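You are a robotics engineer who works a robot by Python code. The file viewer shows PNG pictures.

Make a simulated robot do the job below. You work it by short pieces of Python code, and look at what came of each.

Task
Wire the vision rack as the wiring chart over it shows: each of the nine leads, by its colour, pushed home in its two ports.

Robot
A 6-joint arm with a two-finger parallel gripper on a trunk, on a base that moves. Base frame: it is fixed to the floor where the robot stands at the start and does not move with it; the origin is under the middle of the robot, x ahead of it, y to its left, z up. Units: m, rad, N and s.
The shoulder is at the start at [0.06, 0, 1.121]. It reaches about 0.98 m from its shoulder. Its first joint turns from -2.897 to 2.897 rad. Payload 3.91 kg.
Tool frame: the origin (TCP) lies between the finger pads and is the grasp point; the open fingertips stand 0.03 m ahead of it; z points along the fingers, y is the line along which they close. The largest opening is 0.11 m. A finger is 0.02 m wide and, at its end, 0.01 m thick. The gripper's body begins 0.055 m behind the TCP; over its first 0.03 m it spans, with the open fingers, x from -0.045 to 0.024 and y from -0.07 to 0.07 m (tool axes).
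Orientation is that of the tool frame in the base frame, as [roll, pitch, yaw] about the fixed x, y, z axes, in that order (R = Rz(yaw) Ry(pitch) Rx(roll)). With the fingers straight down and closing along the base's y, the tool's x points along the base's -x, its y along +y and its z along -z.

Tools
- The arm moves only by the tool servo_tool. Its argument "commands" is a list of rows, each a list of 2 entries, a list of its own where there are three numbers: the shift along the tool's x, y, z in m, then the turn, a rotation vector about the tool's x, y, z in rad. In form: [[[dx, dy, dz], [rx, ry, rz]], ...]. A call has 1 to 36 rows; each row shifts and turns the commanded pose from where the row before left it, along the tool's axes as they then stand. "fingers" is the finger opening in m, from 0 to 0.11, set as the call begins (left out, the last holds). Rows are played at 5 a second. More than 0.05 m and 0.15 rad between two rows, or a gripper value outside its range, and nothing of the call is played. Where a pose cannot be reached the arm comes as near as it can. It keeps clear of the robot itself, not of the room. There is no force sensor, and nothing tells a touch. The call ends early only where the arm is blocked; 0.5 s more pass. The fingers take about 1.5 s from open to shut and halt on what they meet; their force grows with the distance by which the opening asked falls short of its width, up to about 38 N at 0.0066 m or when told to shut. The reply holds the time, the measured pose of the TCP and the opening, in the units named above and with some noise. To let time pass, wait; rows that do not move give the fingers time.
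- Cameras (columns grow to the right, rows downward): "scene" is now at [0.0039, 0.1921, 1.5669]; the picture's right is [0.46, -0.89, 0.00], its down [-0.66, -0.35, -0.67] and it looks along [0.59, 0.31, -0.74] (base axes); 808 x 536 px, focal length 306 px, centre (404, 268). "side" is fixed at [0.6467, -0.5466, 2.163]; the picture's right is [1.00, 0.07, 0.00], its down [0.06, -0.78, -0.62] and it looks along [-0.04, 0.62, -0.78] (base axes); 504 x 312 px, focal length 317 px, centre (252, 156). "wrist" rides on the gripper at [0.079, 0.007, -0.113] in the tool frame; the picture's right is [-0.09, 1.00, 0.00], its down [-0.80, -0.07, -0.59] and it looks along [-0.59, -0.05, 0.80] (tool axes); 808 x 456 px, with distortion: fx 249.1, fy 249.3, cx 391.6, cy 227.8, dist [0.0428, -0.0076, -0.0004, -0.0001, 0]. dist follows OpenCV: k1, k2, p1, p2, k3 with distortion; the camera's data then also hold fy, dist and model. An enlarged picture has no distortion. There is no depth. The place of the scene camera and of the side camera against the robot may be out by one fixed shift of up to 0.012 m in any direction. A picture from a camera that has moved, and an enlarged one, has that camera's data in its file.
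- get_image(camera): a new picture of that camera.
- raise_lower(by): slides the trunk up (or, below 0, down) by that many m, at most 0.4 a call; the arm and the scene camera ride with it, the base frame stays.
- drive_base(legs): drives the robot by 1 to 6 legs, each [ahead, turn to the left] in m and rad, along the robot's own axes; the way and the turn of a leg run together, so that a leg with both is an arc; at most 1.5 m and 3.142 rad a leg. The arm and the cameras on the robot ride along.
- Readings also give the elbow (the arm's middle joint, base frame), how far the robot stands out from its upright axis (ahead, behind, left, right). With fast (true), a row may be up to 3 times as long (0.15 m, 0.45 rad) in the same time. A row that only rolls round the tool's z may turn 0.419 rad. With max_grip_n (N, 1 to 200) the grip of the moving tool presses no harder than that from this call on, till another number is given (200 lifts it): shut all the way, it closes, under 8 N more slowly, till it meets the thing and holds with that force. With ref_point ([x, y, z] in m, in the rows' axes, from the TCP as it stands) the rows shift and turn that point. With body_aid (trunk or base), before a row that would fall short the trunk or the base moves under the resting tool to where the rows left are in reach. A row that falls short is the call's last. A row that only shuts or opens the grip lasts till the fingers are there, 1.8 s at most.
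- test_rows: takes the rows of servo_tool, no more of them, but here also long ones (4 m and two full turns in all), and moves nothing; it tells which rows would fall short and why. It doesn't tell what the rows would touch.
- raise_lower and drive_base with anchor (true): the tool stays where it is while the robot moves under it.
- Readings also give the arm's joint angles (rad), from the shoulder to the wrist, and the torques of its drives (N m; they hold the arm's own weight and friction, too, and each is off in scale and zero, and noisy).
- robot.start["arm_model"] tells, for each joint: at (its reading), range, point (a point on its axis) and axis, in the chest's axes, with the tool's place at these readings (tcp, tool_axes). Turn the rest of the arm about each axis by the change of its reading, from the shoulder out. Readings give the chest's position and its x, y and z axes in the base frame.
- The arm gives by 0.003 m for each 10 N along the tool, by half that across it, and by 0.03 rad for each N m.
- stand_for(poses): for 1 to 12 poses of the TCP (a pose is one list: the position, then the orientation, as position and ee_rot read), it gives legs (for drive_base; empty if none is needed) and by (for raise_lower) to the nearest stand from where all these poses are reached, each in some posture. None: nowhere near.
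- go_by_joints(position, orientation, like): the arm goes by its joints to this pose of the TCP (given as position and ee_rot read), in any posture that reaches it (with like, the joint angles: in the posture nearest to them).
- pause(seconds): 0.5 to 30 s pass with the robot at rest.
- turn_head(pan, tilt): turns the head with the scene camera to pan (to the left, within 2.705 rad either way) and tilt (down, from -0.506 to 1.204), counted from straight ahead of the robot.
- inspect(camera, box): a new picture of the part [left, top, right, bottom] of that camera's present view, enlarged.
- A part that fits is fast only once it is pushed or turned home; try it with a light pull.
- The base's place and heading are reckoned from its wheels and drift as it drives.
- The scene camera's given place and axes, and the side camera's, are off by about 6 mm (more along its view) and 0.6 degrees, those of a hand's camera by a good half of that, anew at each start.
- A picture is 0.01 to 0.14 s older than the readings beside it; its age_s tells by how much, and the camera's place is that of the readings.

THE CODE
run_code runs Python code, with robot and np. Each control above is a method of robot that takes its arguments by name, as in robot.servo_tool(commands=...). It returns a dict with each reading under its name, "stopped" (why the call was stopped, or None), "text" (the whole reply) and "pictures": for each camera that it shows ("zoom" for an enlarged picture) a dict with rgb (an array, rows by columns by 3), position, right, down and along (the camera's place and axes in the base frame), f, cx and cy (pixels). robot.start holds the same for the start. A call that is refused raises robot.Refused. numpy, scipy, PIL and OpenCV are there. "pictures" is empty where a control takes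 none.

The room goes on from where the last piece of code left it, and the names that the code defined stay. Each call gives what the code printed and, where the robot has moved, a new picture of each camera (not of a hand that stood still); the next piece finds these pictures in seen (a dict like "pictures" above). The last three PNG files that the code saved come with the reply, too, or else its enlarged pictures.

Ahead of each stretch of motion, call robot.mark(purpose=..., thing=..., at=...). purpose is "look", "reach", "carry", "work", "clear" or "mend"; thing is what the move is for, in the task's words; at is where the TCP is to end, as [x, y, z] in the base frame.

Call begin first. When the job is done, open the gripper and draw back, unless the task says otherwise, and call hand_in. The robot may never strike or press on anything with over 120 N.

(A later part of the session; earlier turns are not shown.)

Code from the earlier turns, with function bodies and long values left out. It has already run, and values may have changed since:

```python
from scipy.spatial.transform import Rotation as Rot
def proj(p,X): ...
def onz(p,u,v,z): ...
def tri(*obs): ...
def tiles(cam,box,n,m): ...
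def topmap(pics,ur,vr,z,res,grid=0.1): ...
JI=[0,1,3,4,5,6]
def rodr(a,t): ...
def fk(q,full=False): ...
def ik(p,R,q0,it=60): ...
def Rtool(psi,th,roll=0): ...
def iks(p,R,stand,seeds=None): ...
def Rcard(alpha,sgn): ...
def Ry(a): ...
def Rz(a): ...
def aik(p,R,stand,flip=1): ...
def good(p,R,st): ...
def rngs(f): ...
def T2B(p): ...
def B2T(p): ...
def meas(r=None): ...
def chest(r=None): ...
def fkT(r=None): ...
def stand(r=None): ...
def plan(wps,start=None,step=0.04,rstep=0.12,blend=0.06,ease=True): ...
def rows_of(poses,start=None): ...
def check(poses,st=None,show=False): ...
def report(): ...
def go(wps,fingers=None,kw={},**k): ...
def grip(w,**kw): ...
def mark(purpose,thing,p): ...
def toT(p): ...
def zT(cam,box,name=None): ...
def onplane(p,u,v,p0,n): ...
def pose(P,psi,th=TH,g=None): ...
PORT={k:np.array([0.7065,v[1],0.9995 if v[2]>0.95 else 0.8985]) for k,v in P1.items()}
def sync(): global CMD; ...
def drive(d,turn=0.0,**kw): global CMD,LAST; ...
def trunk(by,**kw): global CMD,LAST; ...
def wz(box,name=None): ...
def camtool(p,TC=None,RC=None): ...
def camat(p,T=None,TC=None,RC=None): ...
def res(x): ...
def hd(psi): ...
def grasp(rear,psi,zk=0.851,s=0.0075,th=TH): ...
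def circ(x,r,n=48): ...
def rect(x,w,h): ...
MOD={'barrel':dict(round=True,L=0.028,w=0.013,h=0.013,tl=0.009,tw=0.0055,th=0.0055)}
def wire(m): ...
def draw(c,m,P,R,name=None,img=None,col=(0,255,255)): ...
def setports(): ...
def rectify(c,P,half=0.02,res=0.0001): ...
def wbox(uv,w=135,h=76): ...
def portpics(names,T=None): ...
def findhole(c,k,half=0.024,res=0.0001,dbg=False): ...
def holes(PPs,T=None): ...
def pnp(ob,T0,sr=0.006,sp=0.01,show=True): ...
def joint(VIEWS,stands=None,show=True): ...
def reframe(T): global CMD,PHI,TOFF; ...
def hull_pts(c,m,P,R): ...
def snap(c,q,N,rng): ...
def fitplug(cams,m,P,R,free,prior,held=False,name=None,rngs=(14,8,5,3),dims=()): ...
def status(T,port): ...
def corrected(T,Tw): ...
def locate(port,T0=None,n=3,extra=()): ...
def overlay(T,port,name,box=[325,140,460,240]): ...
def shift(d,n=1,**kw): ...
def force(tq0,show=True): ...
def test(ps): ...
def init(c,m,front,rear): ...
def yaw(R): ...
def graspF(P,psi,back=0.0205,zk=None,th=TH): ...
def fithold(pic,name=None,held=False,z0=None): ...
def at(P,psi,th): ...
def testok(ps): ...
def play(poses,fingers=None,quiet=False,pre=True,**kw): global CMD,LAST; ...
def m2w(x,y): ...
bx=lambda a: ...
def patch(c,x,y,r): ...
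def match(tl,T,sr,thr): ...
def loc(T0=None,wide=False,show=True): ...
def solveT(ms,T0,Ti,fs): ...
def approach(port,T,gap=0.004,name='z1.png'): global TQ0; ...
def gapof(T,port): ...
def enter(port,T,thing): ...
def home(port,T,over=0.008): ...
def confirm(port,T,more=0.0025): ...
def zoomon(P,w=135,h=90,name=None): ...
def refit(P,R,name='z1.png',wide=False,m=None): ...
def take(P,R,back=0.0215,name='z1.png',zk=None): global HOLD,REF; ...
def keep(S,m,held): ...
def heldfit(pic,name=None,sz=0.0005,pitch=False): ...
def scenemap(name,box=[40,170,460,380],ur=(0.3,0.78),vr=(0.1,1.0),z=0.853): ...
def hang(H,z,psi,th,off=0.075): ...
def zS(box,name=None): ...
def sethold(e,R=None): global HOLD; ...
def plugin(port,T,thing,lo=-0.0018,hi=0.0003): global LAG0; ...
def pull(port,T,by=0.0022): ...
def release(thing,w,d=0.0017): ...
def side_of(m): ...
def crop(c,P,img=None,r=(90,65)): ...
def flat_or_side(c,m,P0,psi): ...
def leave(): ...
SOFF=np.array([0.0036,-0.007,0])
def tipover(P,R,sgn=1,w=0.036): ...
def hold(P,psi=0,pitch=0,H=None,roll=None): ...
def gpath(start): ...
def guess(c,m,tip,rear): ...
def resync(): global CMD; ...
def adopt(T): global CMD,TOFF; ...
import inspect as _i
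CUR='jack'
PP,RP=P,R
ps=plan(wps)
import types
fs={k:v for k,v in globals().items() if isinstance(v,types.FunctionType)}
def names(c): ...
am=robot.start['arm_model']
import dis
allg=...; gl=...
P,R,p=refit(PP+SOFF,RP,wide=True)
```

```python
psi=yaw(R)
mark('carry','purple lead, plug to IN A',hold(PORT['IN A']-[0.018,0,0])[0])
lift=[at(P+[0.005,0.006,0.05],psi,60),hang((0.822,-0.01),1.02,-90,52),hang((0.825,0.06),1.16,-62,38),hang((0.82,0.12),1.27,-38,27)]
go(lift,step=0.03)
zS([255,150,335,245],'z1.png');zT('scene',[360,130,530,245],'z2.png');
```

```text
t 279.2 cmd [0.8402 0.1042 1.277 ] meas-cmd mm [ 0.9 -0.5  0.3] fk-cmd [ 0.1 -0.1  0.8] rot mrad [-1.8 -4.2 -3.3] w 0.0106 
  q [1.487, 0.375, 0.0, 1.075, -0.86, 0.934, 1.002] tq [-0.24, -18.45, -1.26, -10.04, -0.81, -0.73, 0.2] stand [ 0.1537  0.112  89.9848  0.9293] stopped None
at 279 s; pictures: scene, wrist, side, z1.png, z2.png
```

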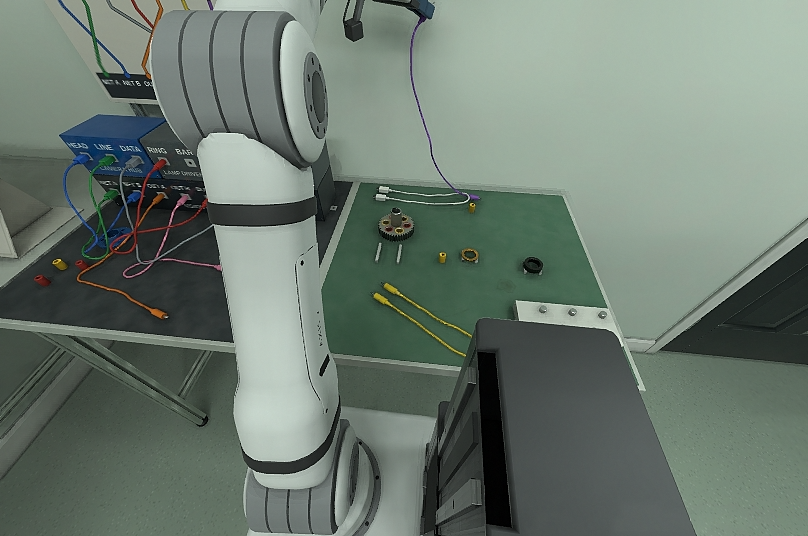

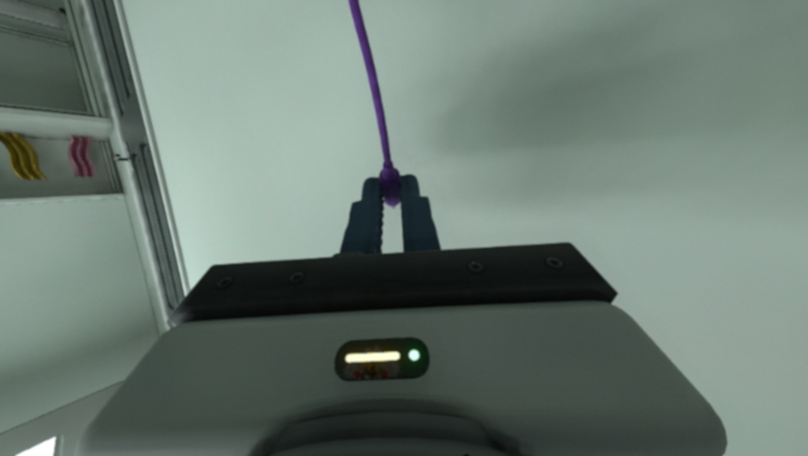

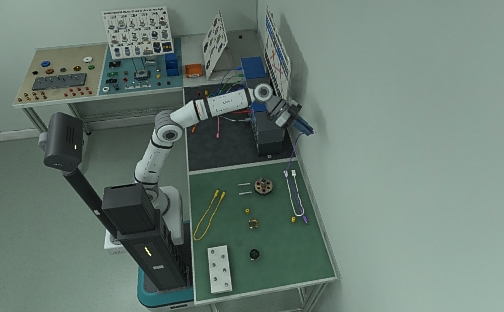

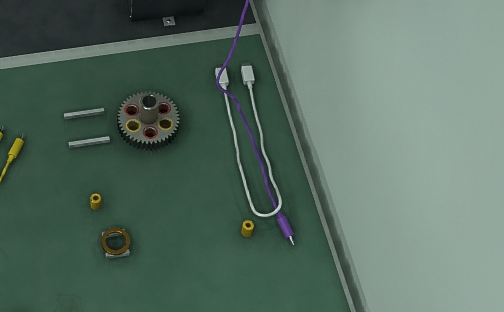

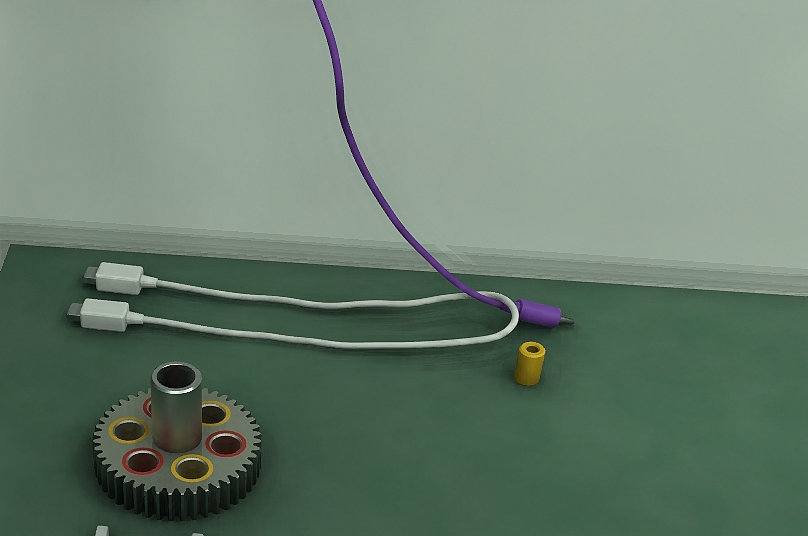

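```python
go([hang((0.815,0.14),1.36,-22,19),hang((0.795,0.16),1.455,-10,14)],step=0.025)
zS([255,130,335,245],'z1.png');zT('scene',[340,100,530,245],'z2.png');
```

```text
t 281.6 cmd [0.8091 0.1575 1.4534] meas-cmd mm [-0.4 -1.2  1. ] fk-cmd [ 0.2 -0.1  1.7] rot mrad [-2.4 -0.1 -0.4] w 0.0106 
  q [1.527, 0.279, 0.0, 0.824, -0.316, 0.74, 0.288] tq [0.1, -16.39, -0.75, -9.13, -0.44, -1.38, 0.18] stand [ 0.1537  0.112  89.9848  0.9293] stopped None
at 282 s; pictures: scene, wrist, side, z1.png, z2.png
```

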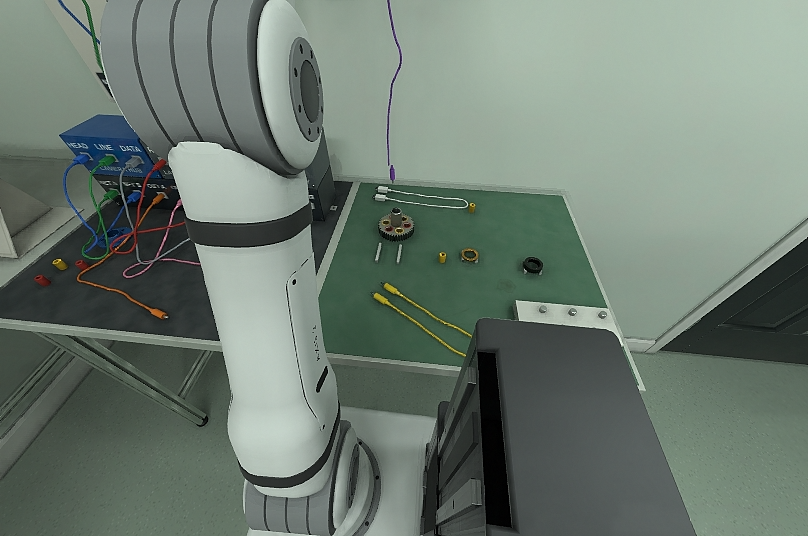

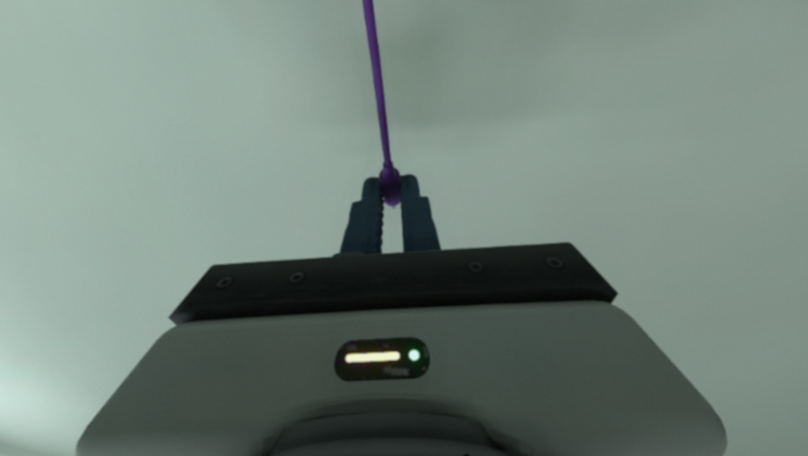

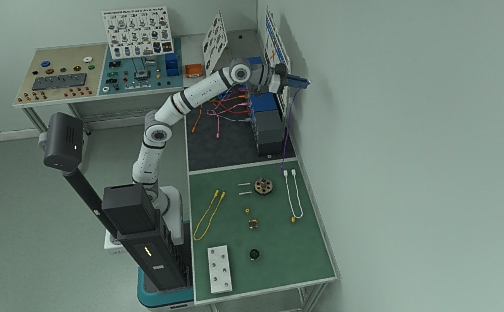

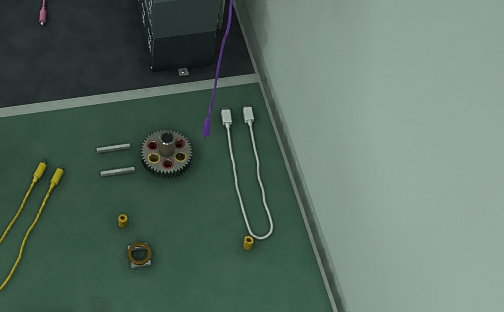

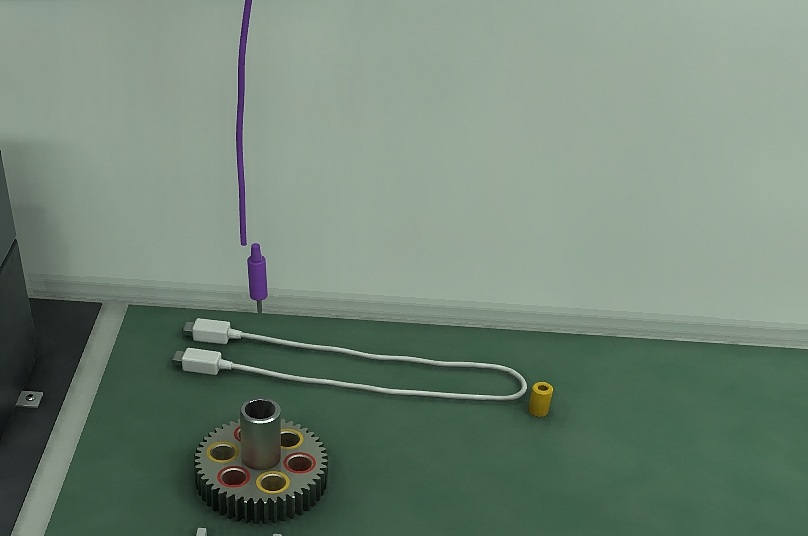

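```python
c1=zT('scene',[370,150,415,190],'z1.png')
c2=zS([275,160,300,182],'z2.png')
scenemap('z3.png',box=[200,170,540,380],ur=(0.3,0.92),vr=(-0.15,0.8))
```

```text
at 286 s; pictures: z1.png, z2.png, z3.png
```

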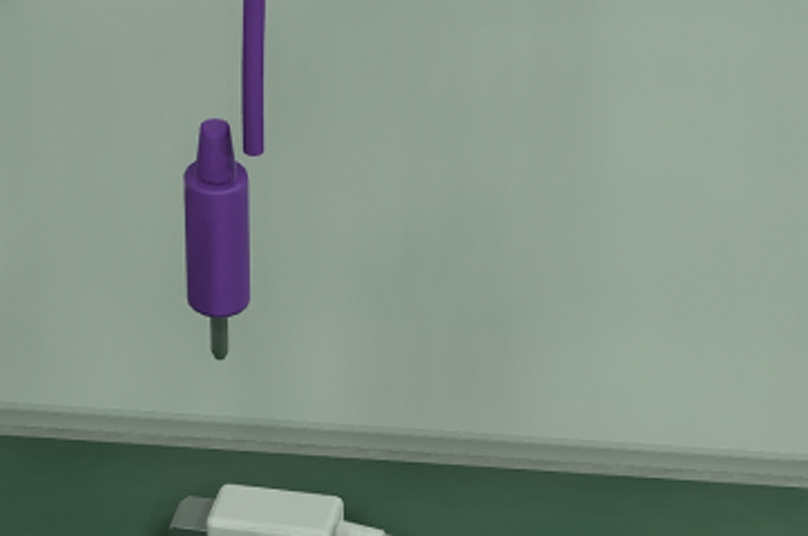

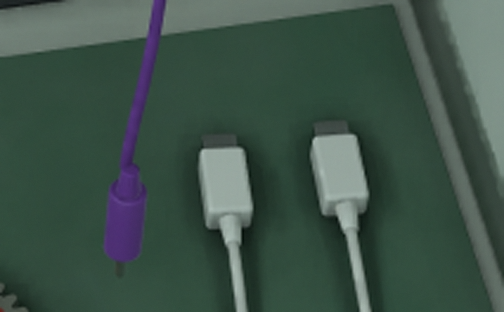

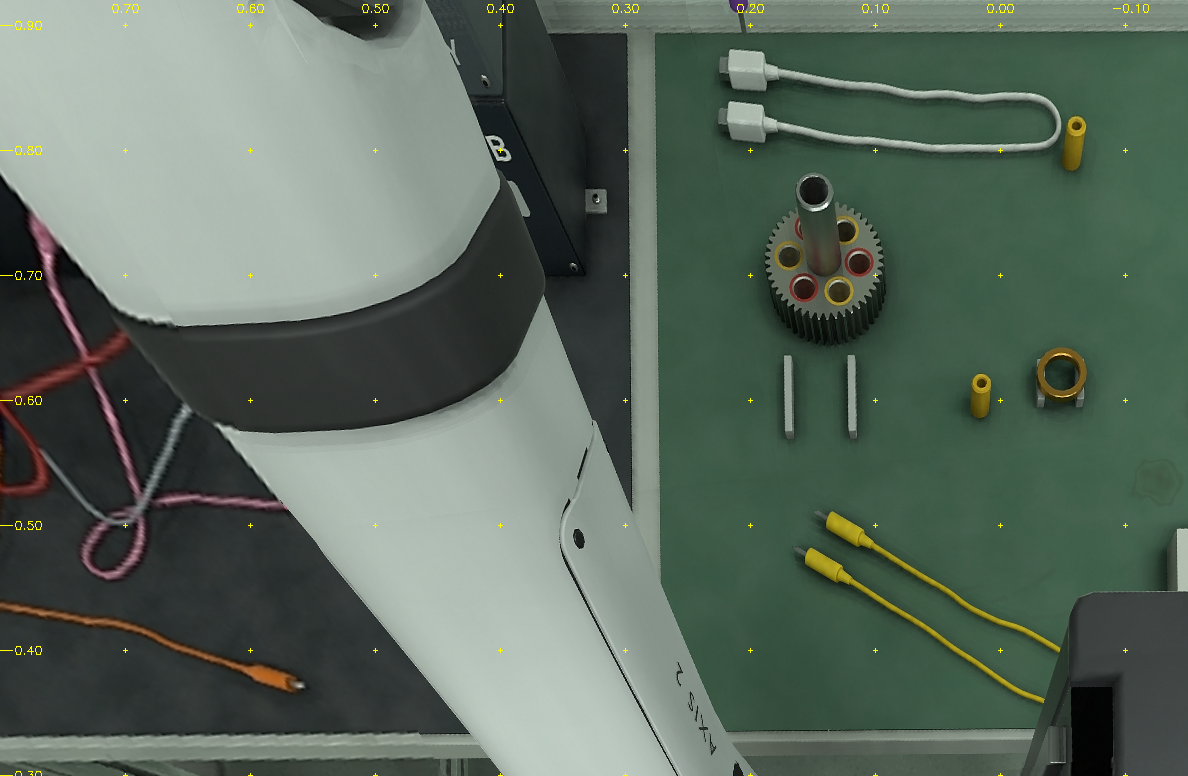

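```python
tl=MOD[CUR]['tl']
pre=hold(PORT['IN A']-[tl+0.022,0,0])
wps=[hang((0.62,0.205),1.45,-22,14),hang((0.47,0.205),1.385,-45,22),hang((0.46,0.30),1.25,-35,34),hang((0.49,0.39),1.10,-15,48),at(np.array([0.62,0.42,0.95]),0,59),pre]
ps=plan(wps,step=0.032);Q=check(ps);print(testok(ps));print(np.round(Q[::3][:,JI],2))
```

```text
n 31 dmax 0.728 qmin [ 0.75 -0.33  0.89 -1.14  0.52  0.34] qmax [ 1.51  0.28  2.04 -0.36  1.56  1.45] dq [0.06 0.08 0.1  0.11 0.13 0.11] 
True
[[ 1.51  0.24  0.89 -0.36  0.73  0.34]
 [ 1.39  0.01  1.18 -0.68  0.77  0.64]
 [ 1.22 -0.16  1.38 -0.95  0.98  0.92]
 [ 1.03 -0.28  1.53 -1.12  1.34  1.14]
 [ 0.87 -0.33  1.67 -1.12  1.56  1.3 ]
 [ 0.77 -0.32  1.8  -1.    1.5   1.42]
 [ 0.76 -0.26  1.9  -0.88  1.32  1.44]
 [ 0.79 -0.17  1.98 -0.76  1.07  1.37]
 [ 0.86 -0.04  2.03 -0.67  0.82  1.23]
 [ 0.94  0.14  2.02 -0.57  0.61  1.05]
 [ 1.    0.28  1.96 -0.57  0.52  1.02]]
at 290 s; pictures: scene, wrist, side
```

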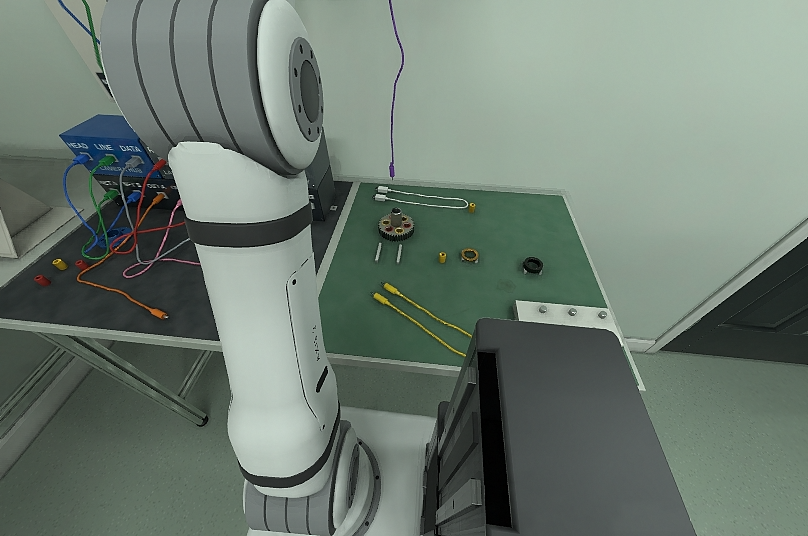

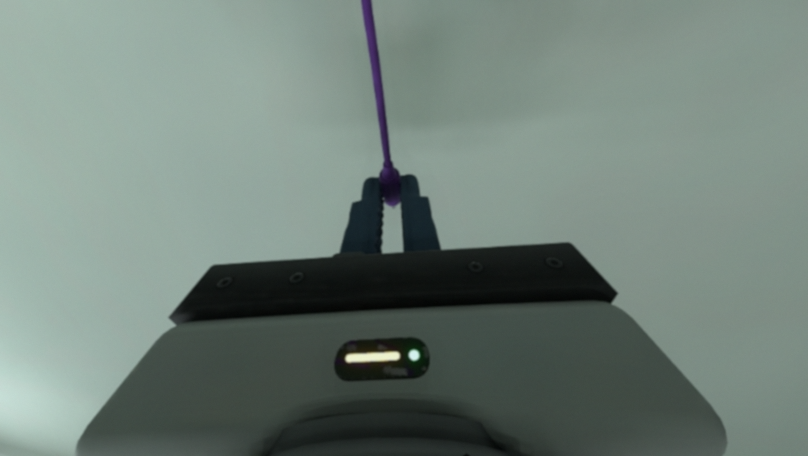

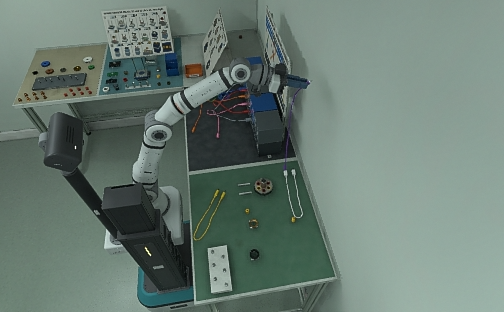

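```python
mark('carry','purple lead, plug to IN A',pre[0])
play(ps)
T=loc(wide=True);status(T,'IN A');a1=overlay(T,'IN A','z1.png')
heldfit(a1,'z2.png');heldfit(a1,sz=0.003);heldfit(a1,'z3.png',sz=0.003,pitch=True);
```

```text
t 296.3 cmd [0.6431 0.4195 0.9261] meas-cmd mm [ 1.5  0.5 -0.2] fk-cmd [ 1.   0.3 -0.9] rot mrad [-2.3 -5.4 -5. ] w 0.0106 
  q [1.0, 0.281, 0.0, 1.962, -0.586, 0.52, 1.033] tq [-0.1, -16.22, -0.96, -8.48, -0.49, -0.6, 0.26] stand [ 0.1536  0.112  89.9848  0.9293] stopped None
loc n 74 inl 72 med 0.05 mm T-CMD mm [ 1.02 -0.75 -0.22] mrad [-1.  -0.5 -8. ]
IN A tip-port mm [-20.97  -1.11  -0.2 ] face gap 34.97 roll,pitch,yaw deg [-0.05 -0.03 -0.46]
fit [-0.78 -0.14 -0.44] inl 49/50
held fit [20.307  -0.1411  4.4403] HOLD [21.0893  0.      4.8778]
fit [-0.66 -0.15 -0.52] inl 48/50
held fit [20.4338 -0.1481  4.3541] HOLD [21.0893  0.      4.8778]
fit [-1.02 -0.13 -0.37  6.78] inl 49/50
held fit [20.0714 -0.1265  4.5071] HOLD [21.0893  0.      4.8778]
at 296 s; pictures: scene, wrist, side, z1.png, z2.png, z3.png
```

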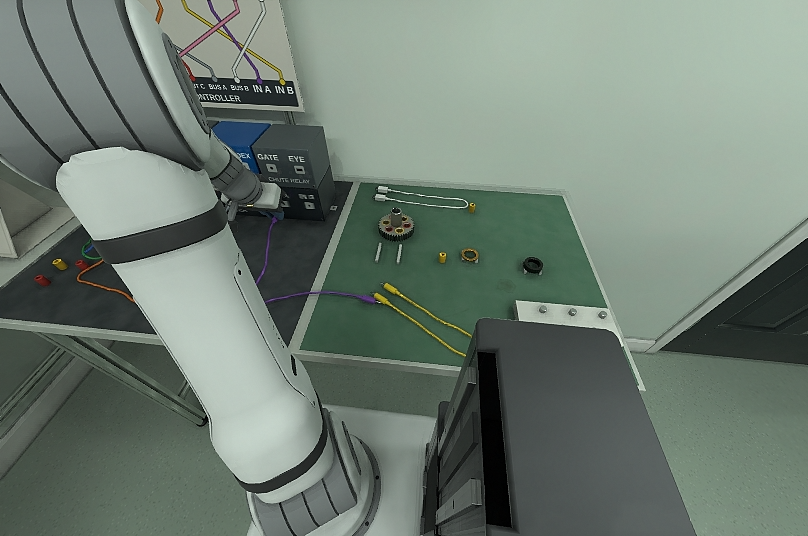

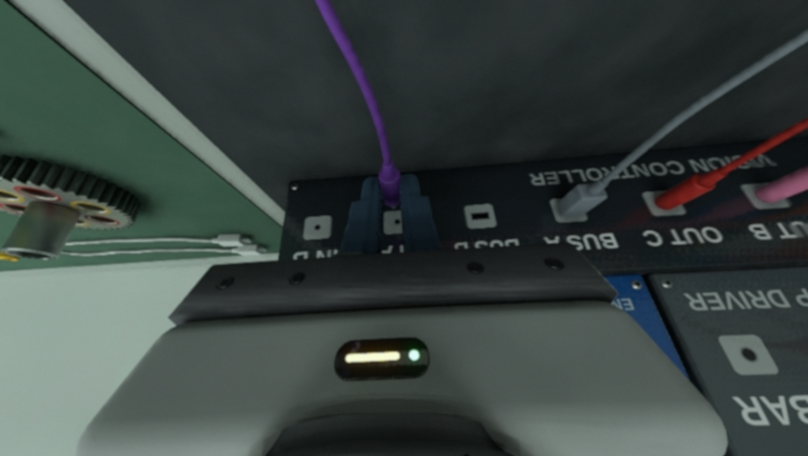

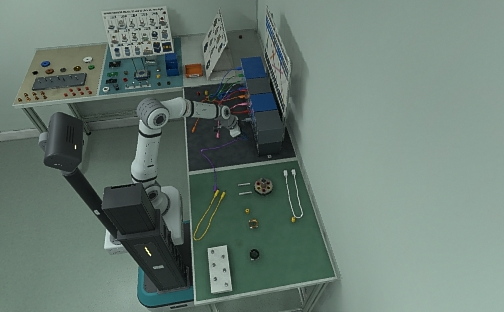

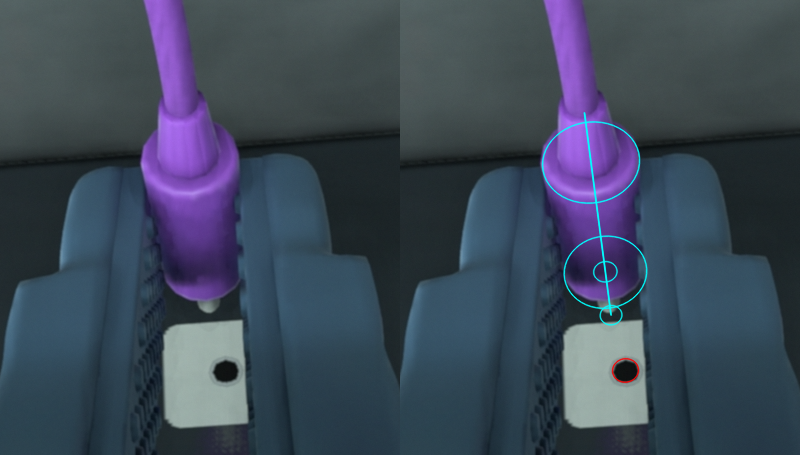

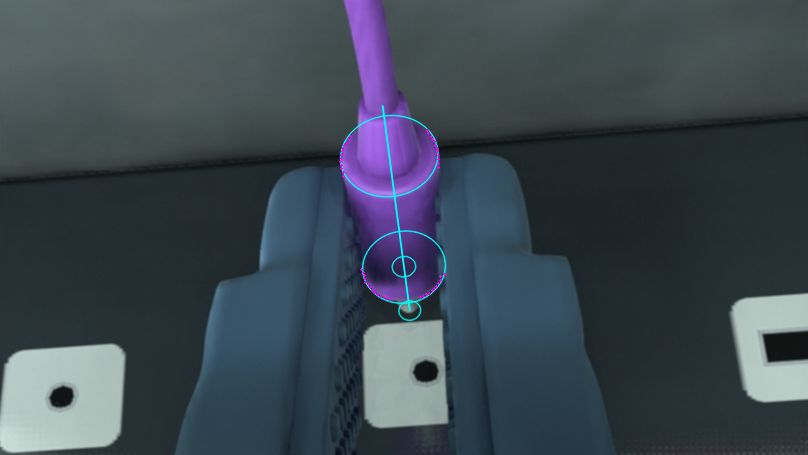

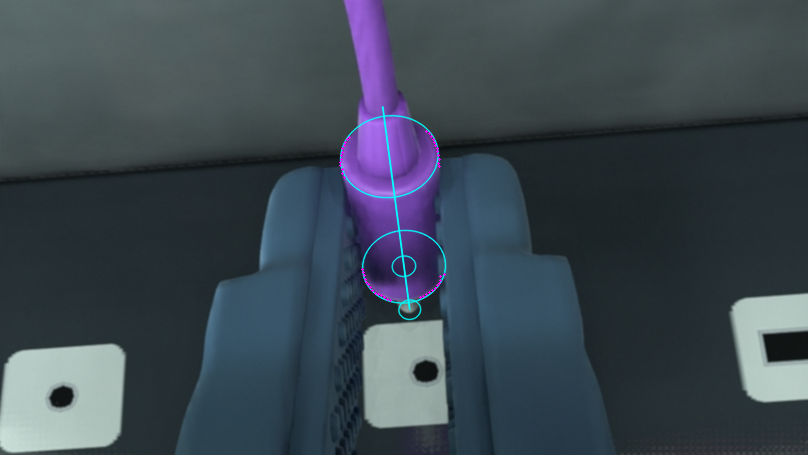

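```python
adopt(T); sethold([0.0204,-0.00018,0.0044]); T,ok=plugin('IN A',T,'purple lead, plug into IN A'); print(ok)
```

```text
loc n 87 inl 85 med 0.04 mm T-CMD mm [-0.   -0.41  0.71] mrad [-0.6  1.8 -3.2]
IN A tip-port mm [-3.98 -0.38  0.74] face gap 17.98 roll,pitch,yaw deg [-0.05 -0.05  0.08]
loc n 79 inl 78 med 0.04 mm T-CMD mm [-0.37 -0.22  0.98] mrad [-2.7  0.8 -4.4]
IN A tip-port mm [4.15 0.09 0.31] face gap 9.85 roll,pitch,yaw deg [-0.12 -0.05 -0.07]
force on plug N [ 0.5  1.5 -0. ]
loc n 72 inl 71 med 0.04 mm T-CMD mm [-7.72 -0.31  1.42] mrad [ 0.6 24.4 -5.9]
IN A tip-port mm [15.15  0.02 -0.2 ] face gap -1.15 roll,pitch,yaw deg [ 0.07  1.3  -0.16]
force on plug N [22.7  0.5  0.2]
lag 0.007712479864558364
IN A tip-port mm [15.17  0.03 -0.08] face gap -1.17 roll,pitch,yaw deg [ 0.25  0.27 -0.16]
force on plug N [-2.5  2.   0.2]
came out by -0.02 mm
True
at 300 s; pictures: scene, wrist, side, z3.png
```

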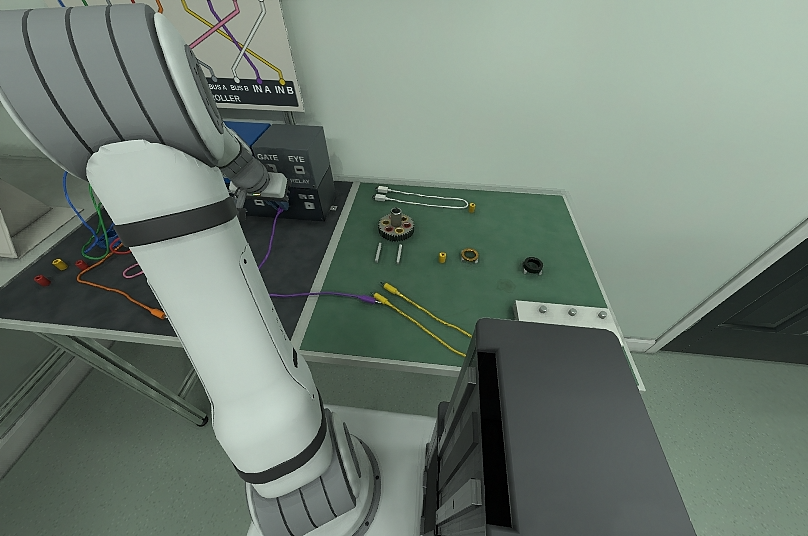

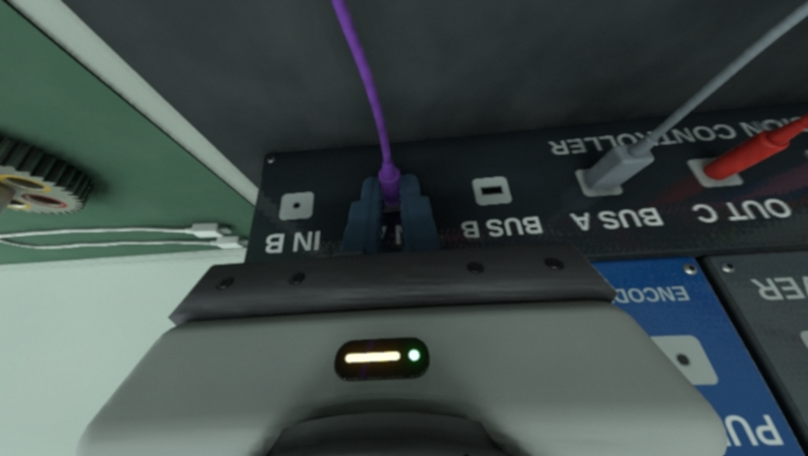

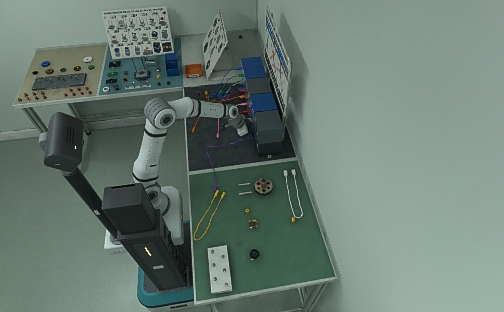

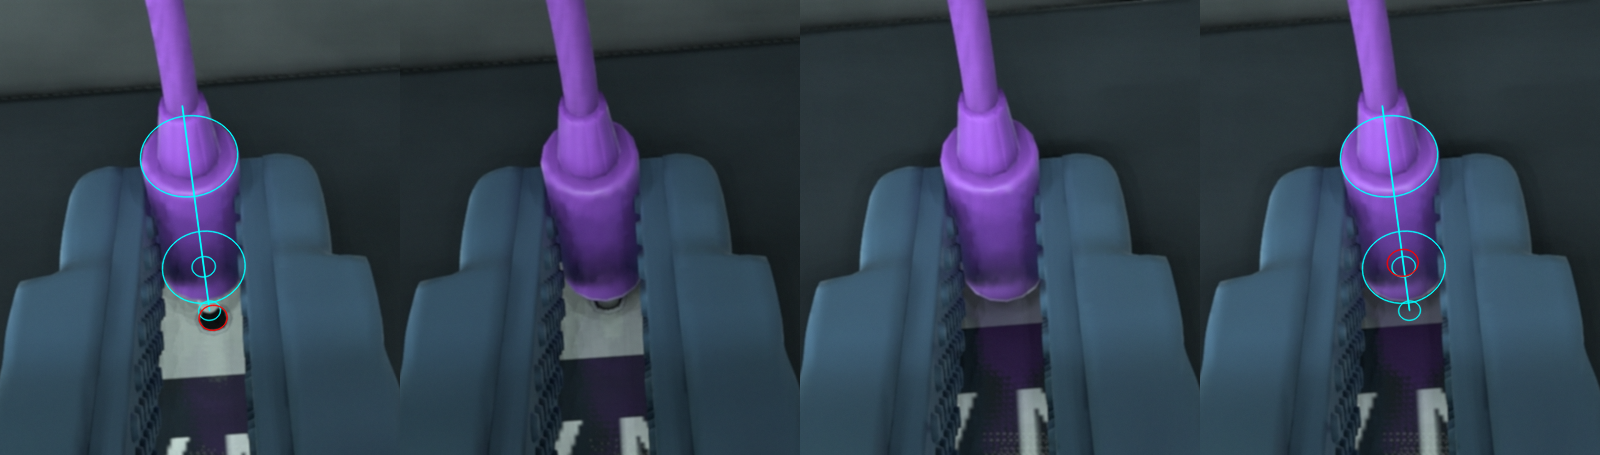

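```python
release('purple lead, plug in IN A',0.026)
CUR='usb';m=MOD[CUR]
cA=zT('scene',[366,180,406,207],'z1.png')
cB=zT('scene',[345,275,410,318],'z2.png')
```

```text
at 301 s; pictures: scene, wrist, side, z1.png, z2.png
```

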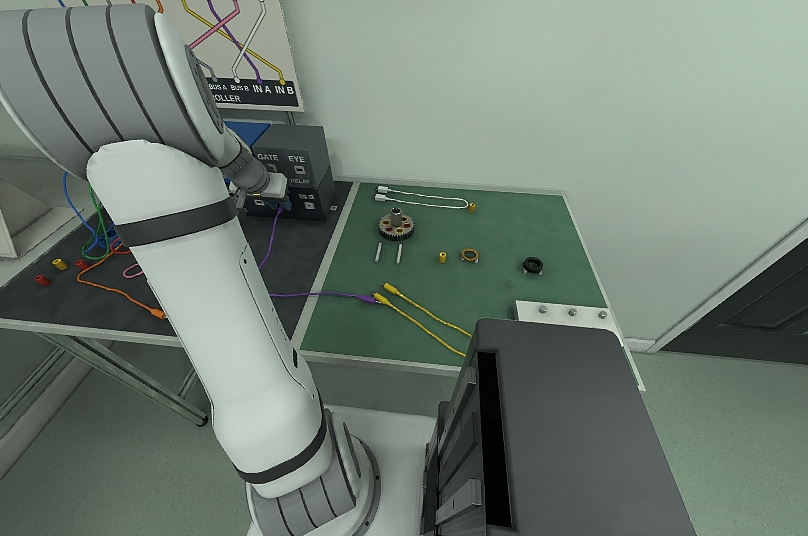

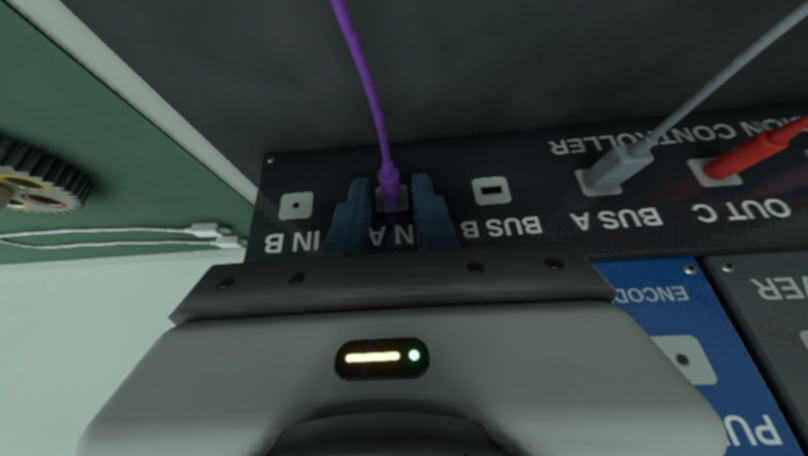

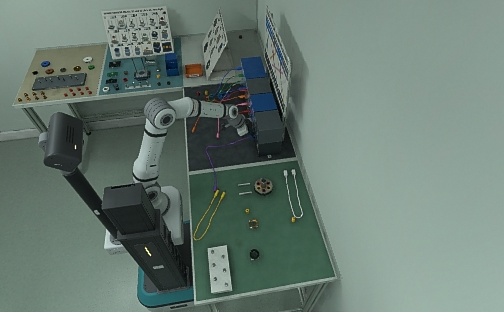

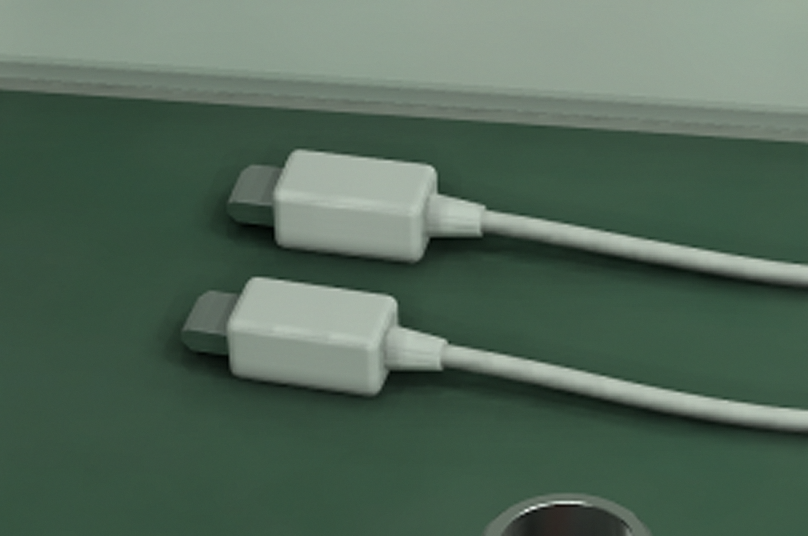

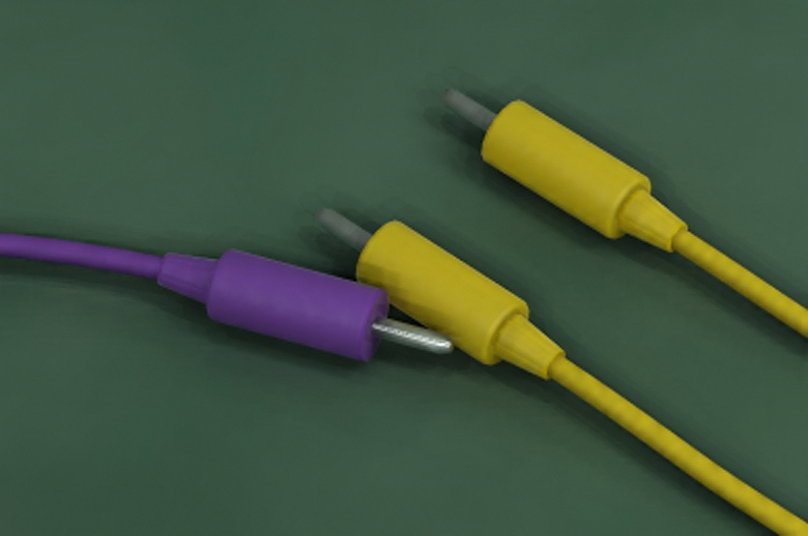

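```python
Pi,Ri=init(cA,m,(241,297),(390,316))
PP,RP,_=fitplug([cA],m,Pi,Ri,[0,1,5],[.005,.005,.2],name='z1.png');print(PP,yaw(RP))
P=PP+SOFF;psi=yaw(RP)
pg,Rg=graspF(P,psi,back=0.022);hov=(pg-0.05*Rg[:,2],Rg)
wps=[leave(),(np.array([0.61,0.35,1.02]),Rtool(15,60)),(np.array([0.68,0.19,1.04]),Rtool(48,60)),(hov[0]+[-0.025,-0.015,0.06],Rtool(psi-6,60)),hov]
ps=plan(wps);Q=check(ps);print(testok(ps));print(np.round(Q[::3][:,JI],2))
lift=[at(P+[0.0,-0.004,0.05],psi,60),hang((0.822,0.125),1.02,78,52),hang((0.822,0.12),1.16,55,38),hang((0.82,0.14),1.30,25,24),hang((0.80,0.17),1.45,-2,14)]
pl=plan(lift,start=(pg,Rg));Q=check(pl);print(np.round(Q[::2][:,JI],2))
```

```text
fit [  0.68   0.04 -25.21] inl 107/109
[0.8191 0.2145 0.8564] 83.31748537594895
n 17 dmax 0.685 qmin [ 1.01  0.01  1.16 -0.51  0.55 -1.8 ] qmax [1.77 0.76 2.02 0.56 1.31 0.92] dq [0.11 0.11 0.13 0.2  0.1  0.36] 
True
[[ 1.03  0.32  1.87 -0.51  0.55  0.92]
 [ 1.11  0.07  1.99 -0.25  0.58  0.45]
 [ 1.43  0.04  1.97  0.3   0.67 -0.58]
 [ 1.69  0.2   1.76  0.54  0.95 -1.25]
 [ 1.76  0.49  1.42  0.56  1.2  -1.6 ]
 [ 1.75  0.73  1.18  0.54  1.3  -1.79]]
n 19 dmax 0.734 qmin [ 1.56  0.26  0.84 -0.07  0.66 -1.8 ] qmax [1.82 0.78 1.21 0.89 1.45 0.07] dq [0.05 0.05 0.07 0.25 0.1  0.26] 
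[[ 1.71  0.78  1.21  0.56  1.23 -1.8 ]
 [ 1.73  0.73  1.1   0.58  1.35 -1.73]
 [ 1.76  0.7   0.98  0.68  1.45 -1.61]
 [ 1.8   0.64  0.96  0.78  1.41 -1.46]
 [ 1.82  0.55  0.98  0.86  1.29 -1.31]
 [ 1.81  0.45  1.04  0.89  1.11 -1.16]
 [ 1.78  0.36  1.07  0.84  0.91 -0.98]
 [ 1.71  0.29  1.05  0.63  0.73 -0.67]
 [ 1.61  0.26  0.94  0.18  0.66 -0.18]
 [ 1.56  0.28  0.84 -0.07  0.7   0.07]]
at 301 s; pictures: scene, wrist, side, z1.png
```

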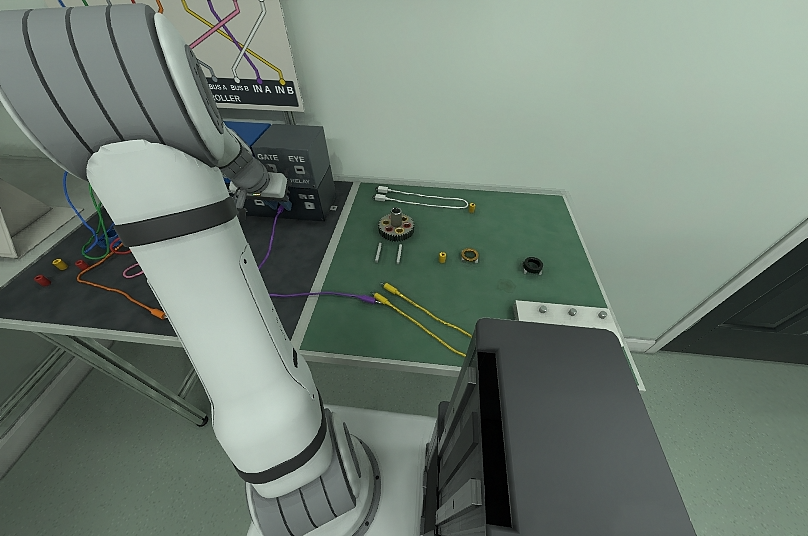

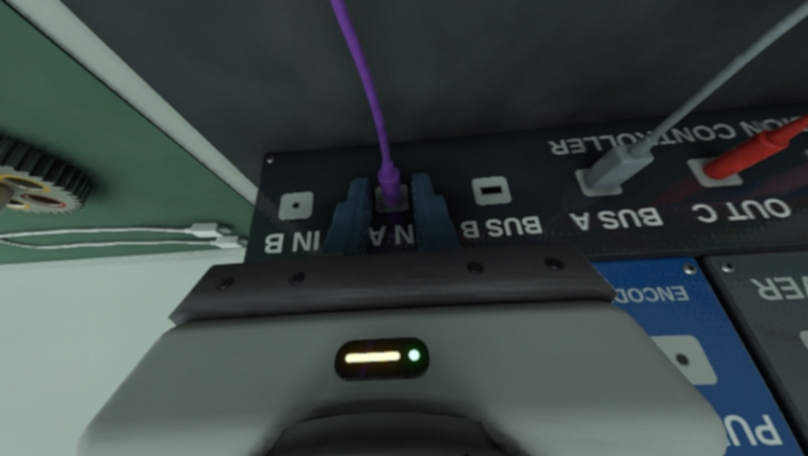

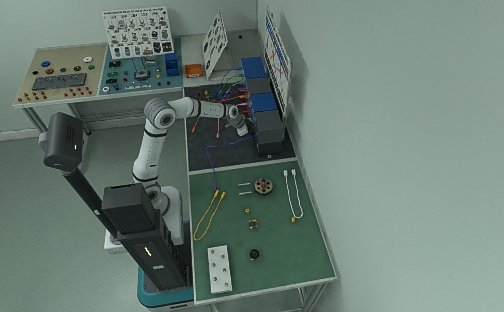

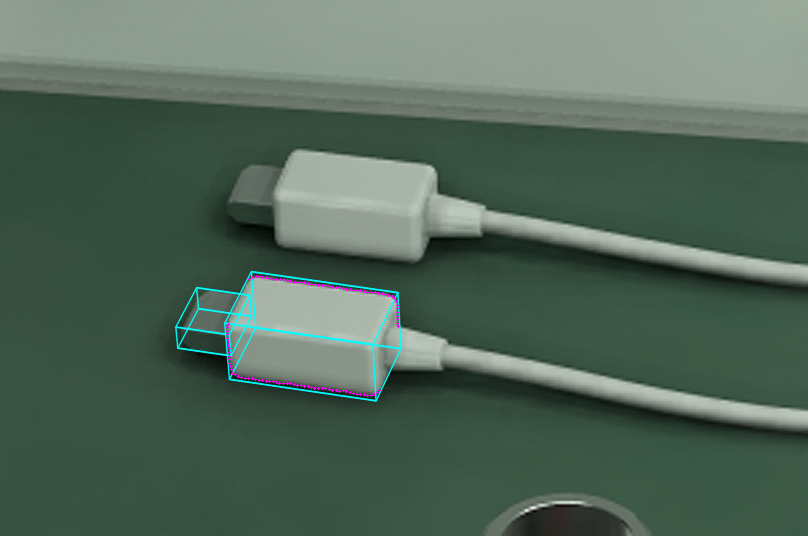

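```python
ps=plan(wps,rstep=0.09,step=0.035)
mark('reach','white lead, first plug',pg)
play(ps,0.026);resync()
P,R,p=refit(P,RP,wide=True)
```

```text
t 305.3 cmd [0.8165 0.1545 0.9256] meas-cmd mm [1.2 0.1 0.1] fk-cmd [-0.1 -1.4 -0.3] rot mrad [4.7 2.6 2. ] w 0.0255 
  q [1.751, 0.759, 0.0, 1.161, 0.548, 1.306, -1.805] tq [0.52, -24.94, -1.0, -8.88, 0.5, -0.2, 0.23] stand [ 0.1526  0.1096 89.9848  0.9292] stopped None
fit [-0.18 -1.25  0.98] inl 98/100
[0.8239 0.2072 0.8564] 83.37365049853558
at 305 s; pictures: scene, wrist, side, z1.png
```

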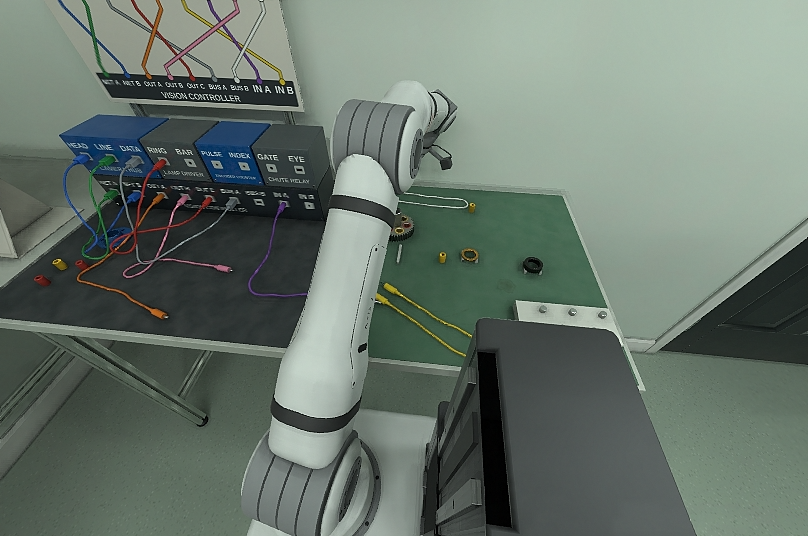

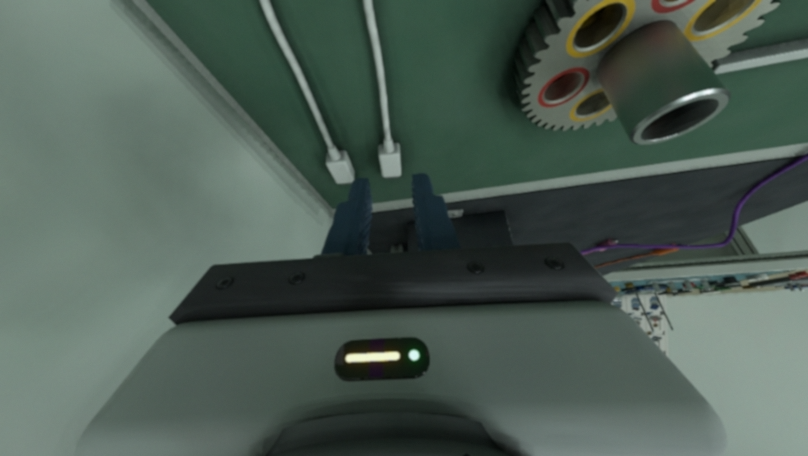

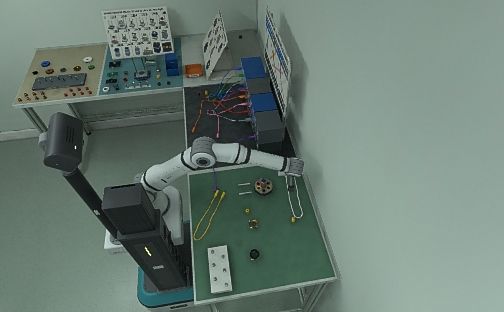

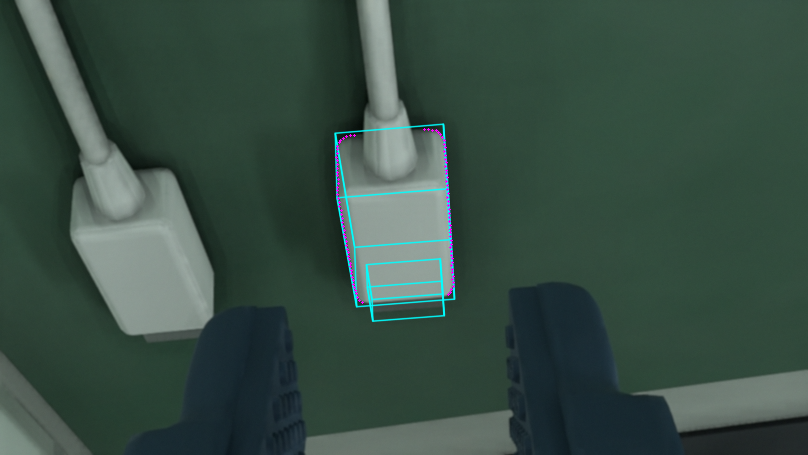

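```python
take(P,R,back=0.022)
```

```text
t 307.0 cmd [0.8206 0.179  0.8823] meas-cmd mm [0.6 1.5 0.7] fk-cmd [-0.4 -0.4 -0.3] rot mrad [-4.2  3.6 -2. ] w 0.0151 
  q [1.71, 0.792, 0.0, 1.218, 0.56, 1.204, -1.817] tq [0.34, -24.67, -0.89, -9.24, 0.38, -0.11, 0.16] stand [ 0.1526  0.1098 89.9848  0.9291] stopped None
fit [ 0.4   0.16 -0.65  1.16] inl 95/99
in hand [22.3979  0.1576  4.3521]
at 307 s; pictures: scene, wrist, side, z1.png
```

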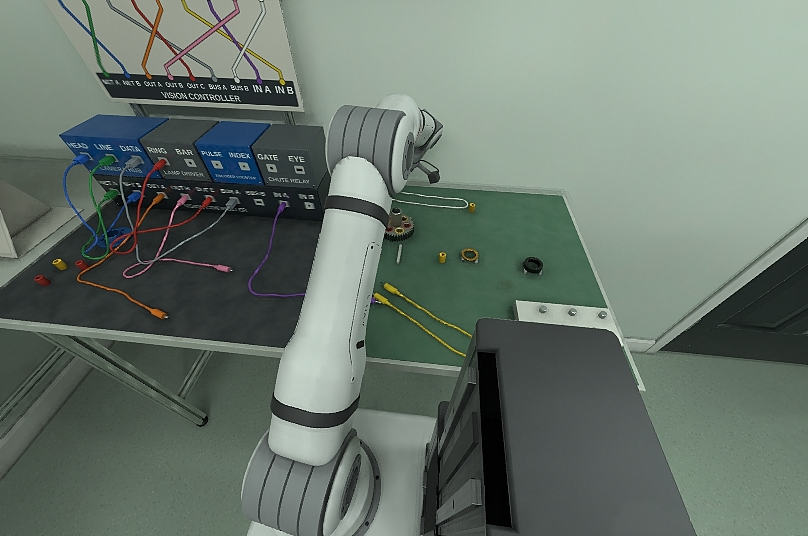

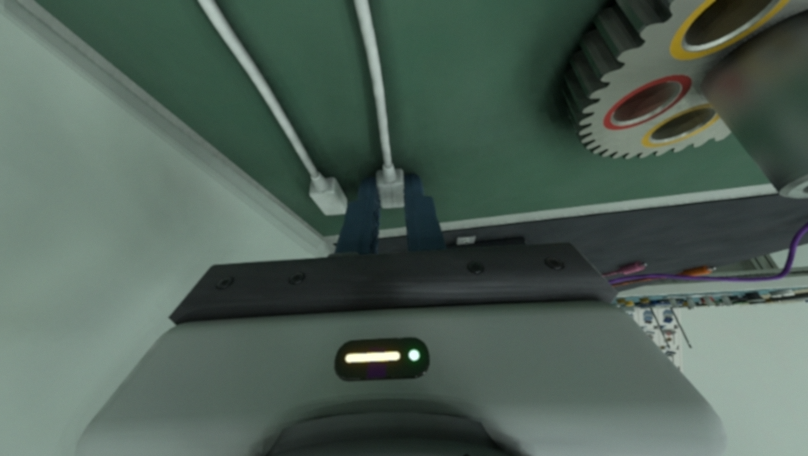

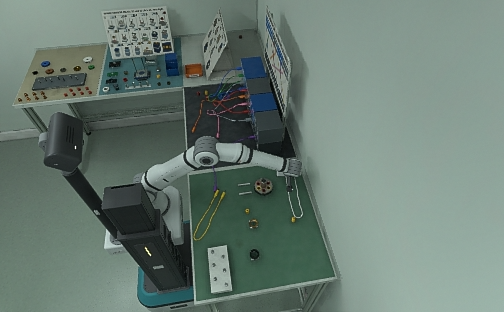

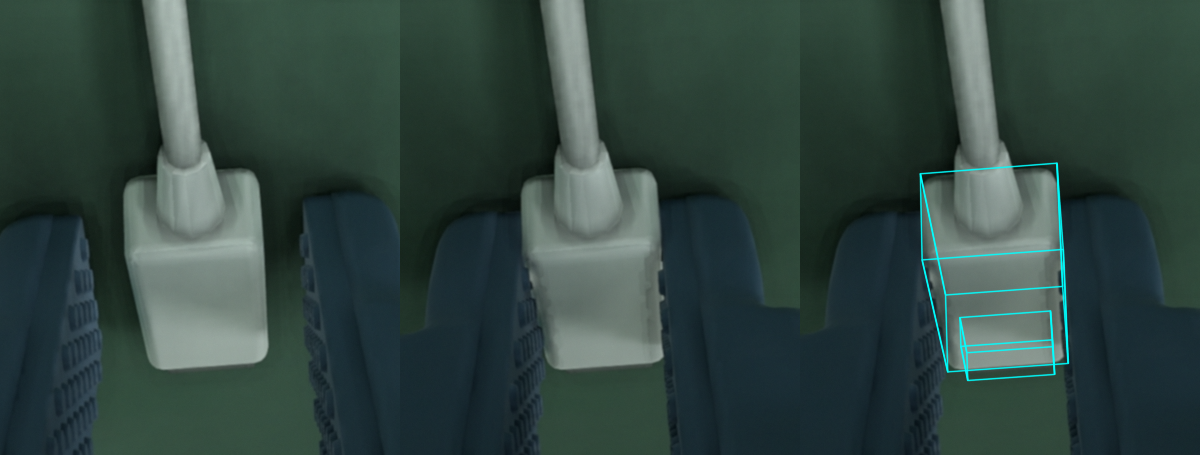

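```python
psi=yaw(R);tl=MOD[CUR]['tl'];pre=hold(PORT['BUS B']-[tl+0.022,0,0])
mark('carry','white lead, plug to BUS B',pre[0])
lift=[at(P+[0.0,0.0,0.05],psi,60),hang((0.822,0.13),1.02,78,52),hang((0.822,0.13),1.16,55,38),hang((0.82,0.15),1.30,25,24),hang((0.80,0.19),1.45,-2,14),hang((0.66,0.225),1.43,-40,17)]
ps=plan(lift,step=0.03,rstep=0.1);check(ps);play(ps)
c1=zT('scene',[320,130,470,260],'z1.png');c2=zS([215,140,325,235],'z2.png')
```

```text
n 30 dmax 0.719 qmin [ 1.14  0.09  0.95 -1.12  0.64 -1.81] qmax [1.81 0.78 1.2  0.89 1.44 1.08] dq [0.06 0.04 0.05 0.23 0.12 0.23] 
t 313.5 cmd [0.672  0.2149 1.4299] meas-cmd mm [2.  1.3 1.7] fk-cmd [0.2 0.7 0.8] rot mrad [ 1.1 -2.1  1.6] w 0.0151 
  q [1.136, 0.091, 0.0, 1.117, -1.119, 1.288, 1.077] tq [0.14, -12.95, -0.77, -8.52, -1.16, -0.74, 0.21] stand [ 0.1526  0.1098 89.9848  0.9291] stopped None
at 314 s; pictures: scene, wrist, side, z1.png, z2.png
```

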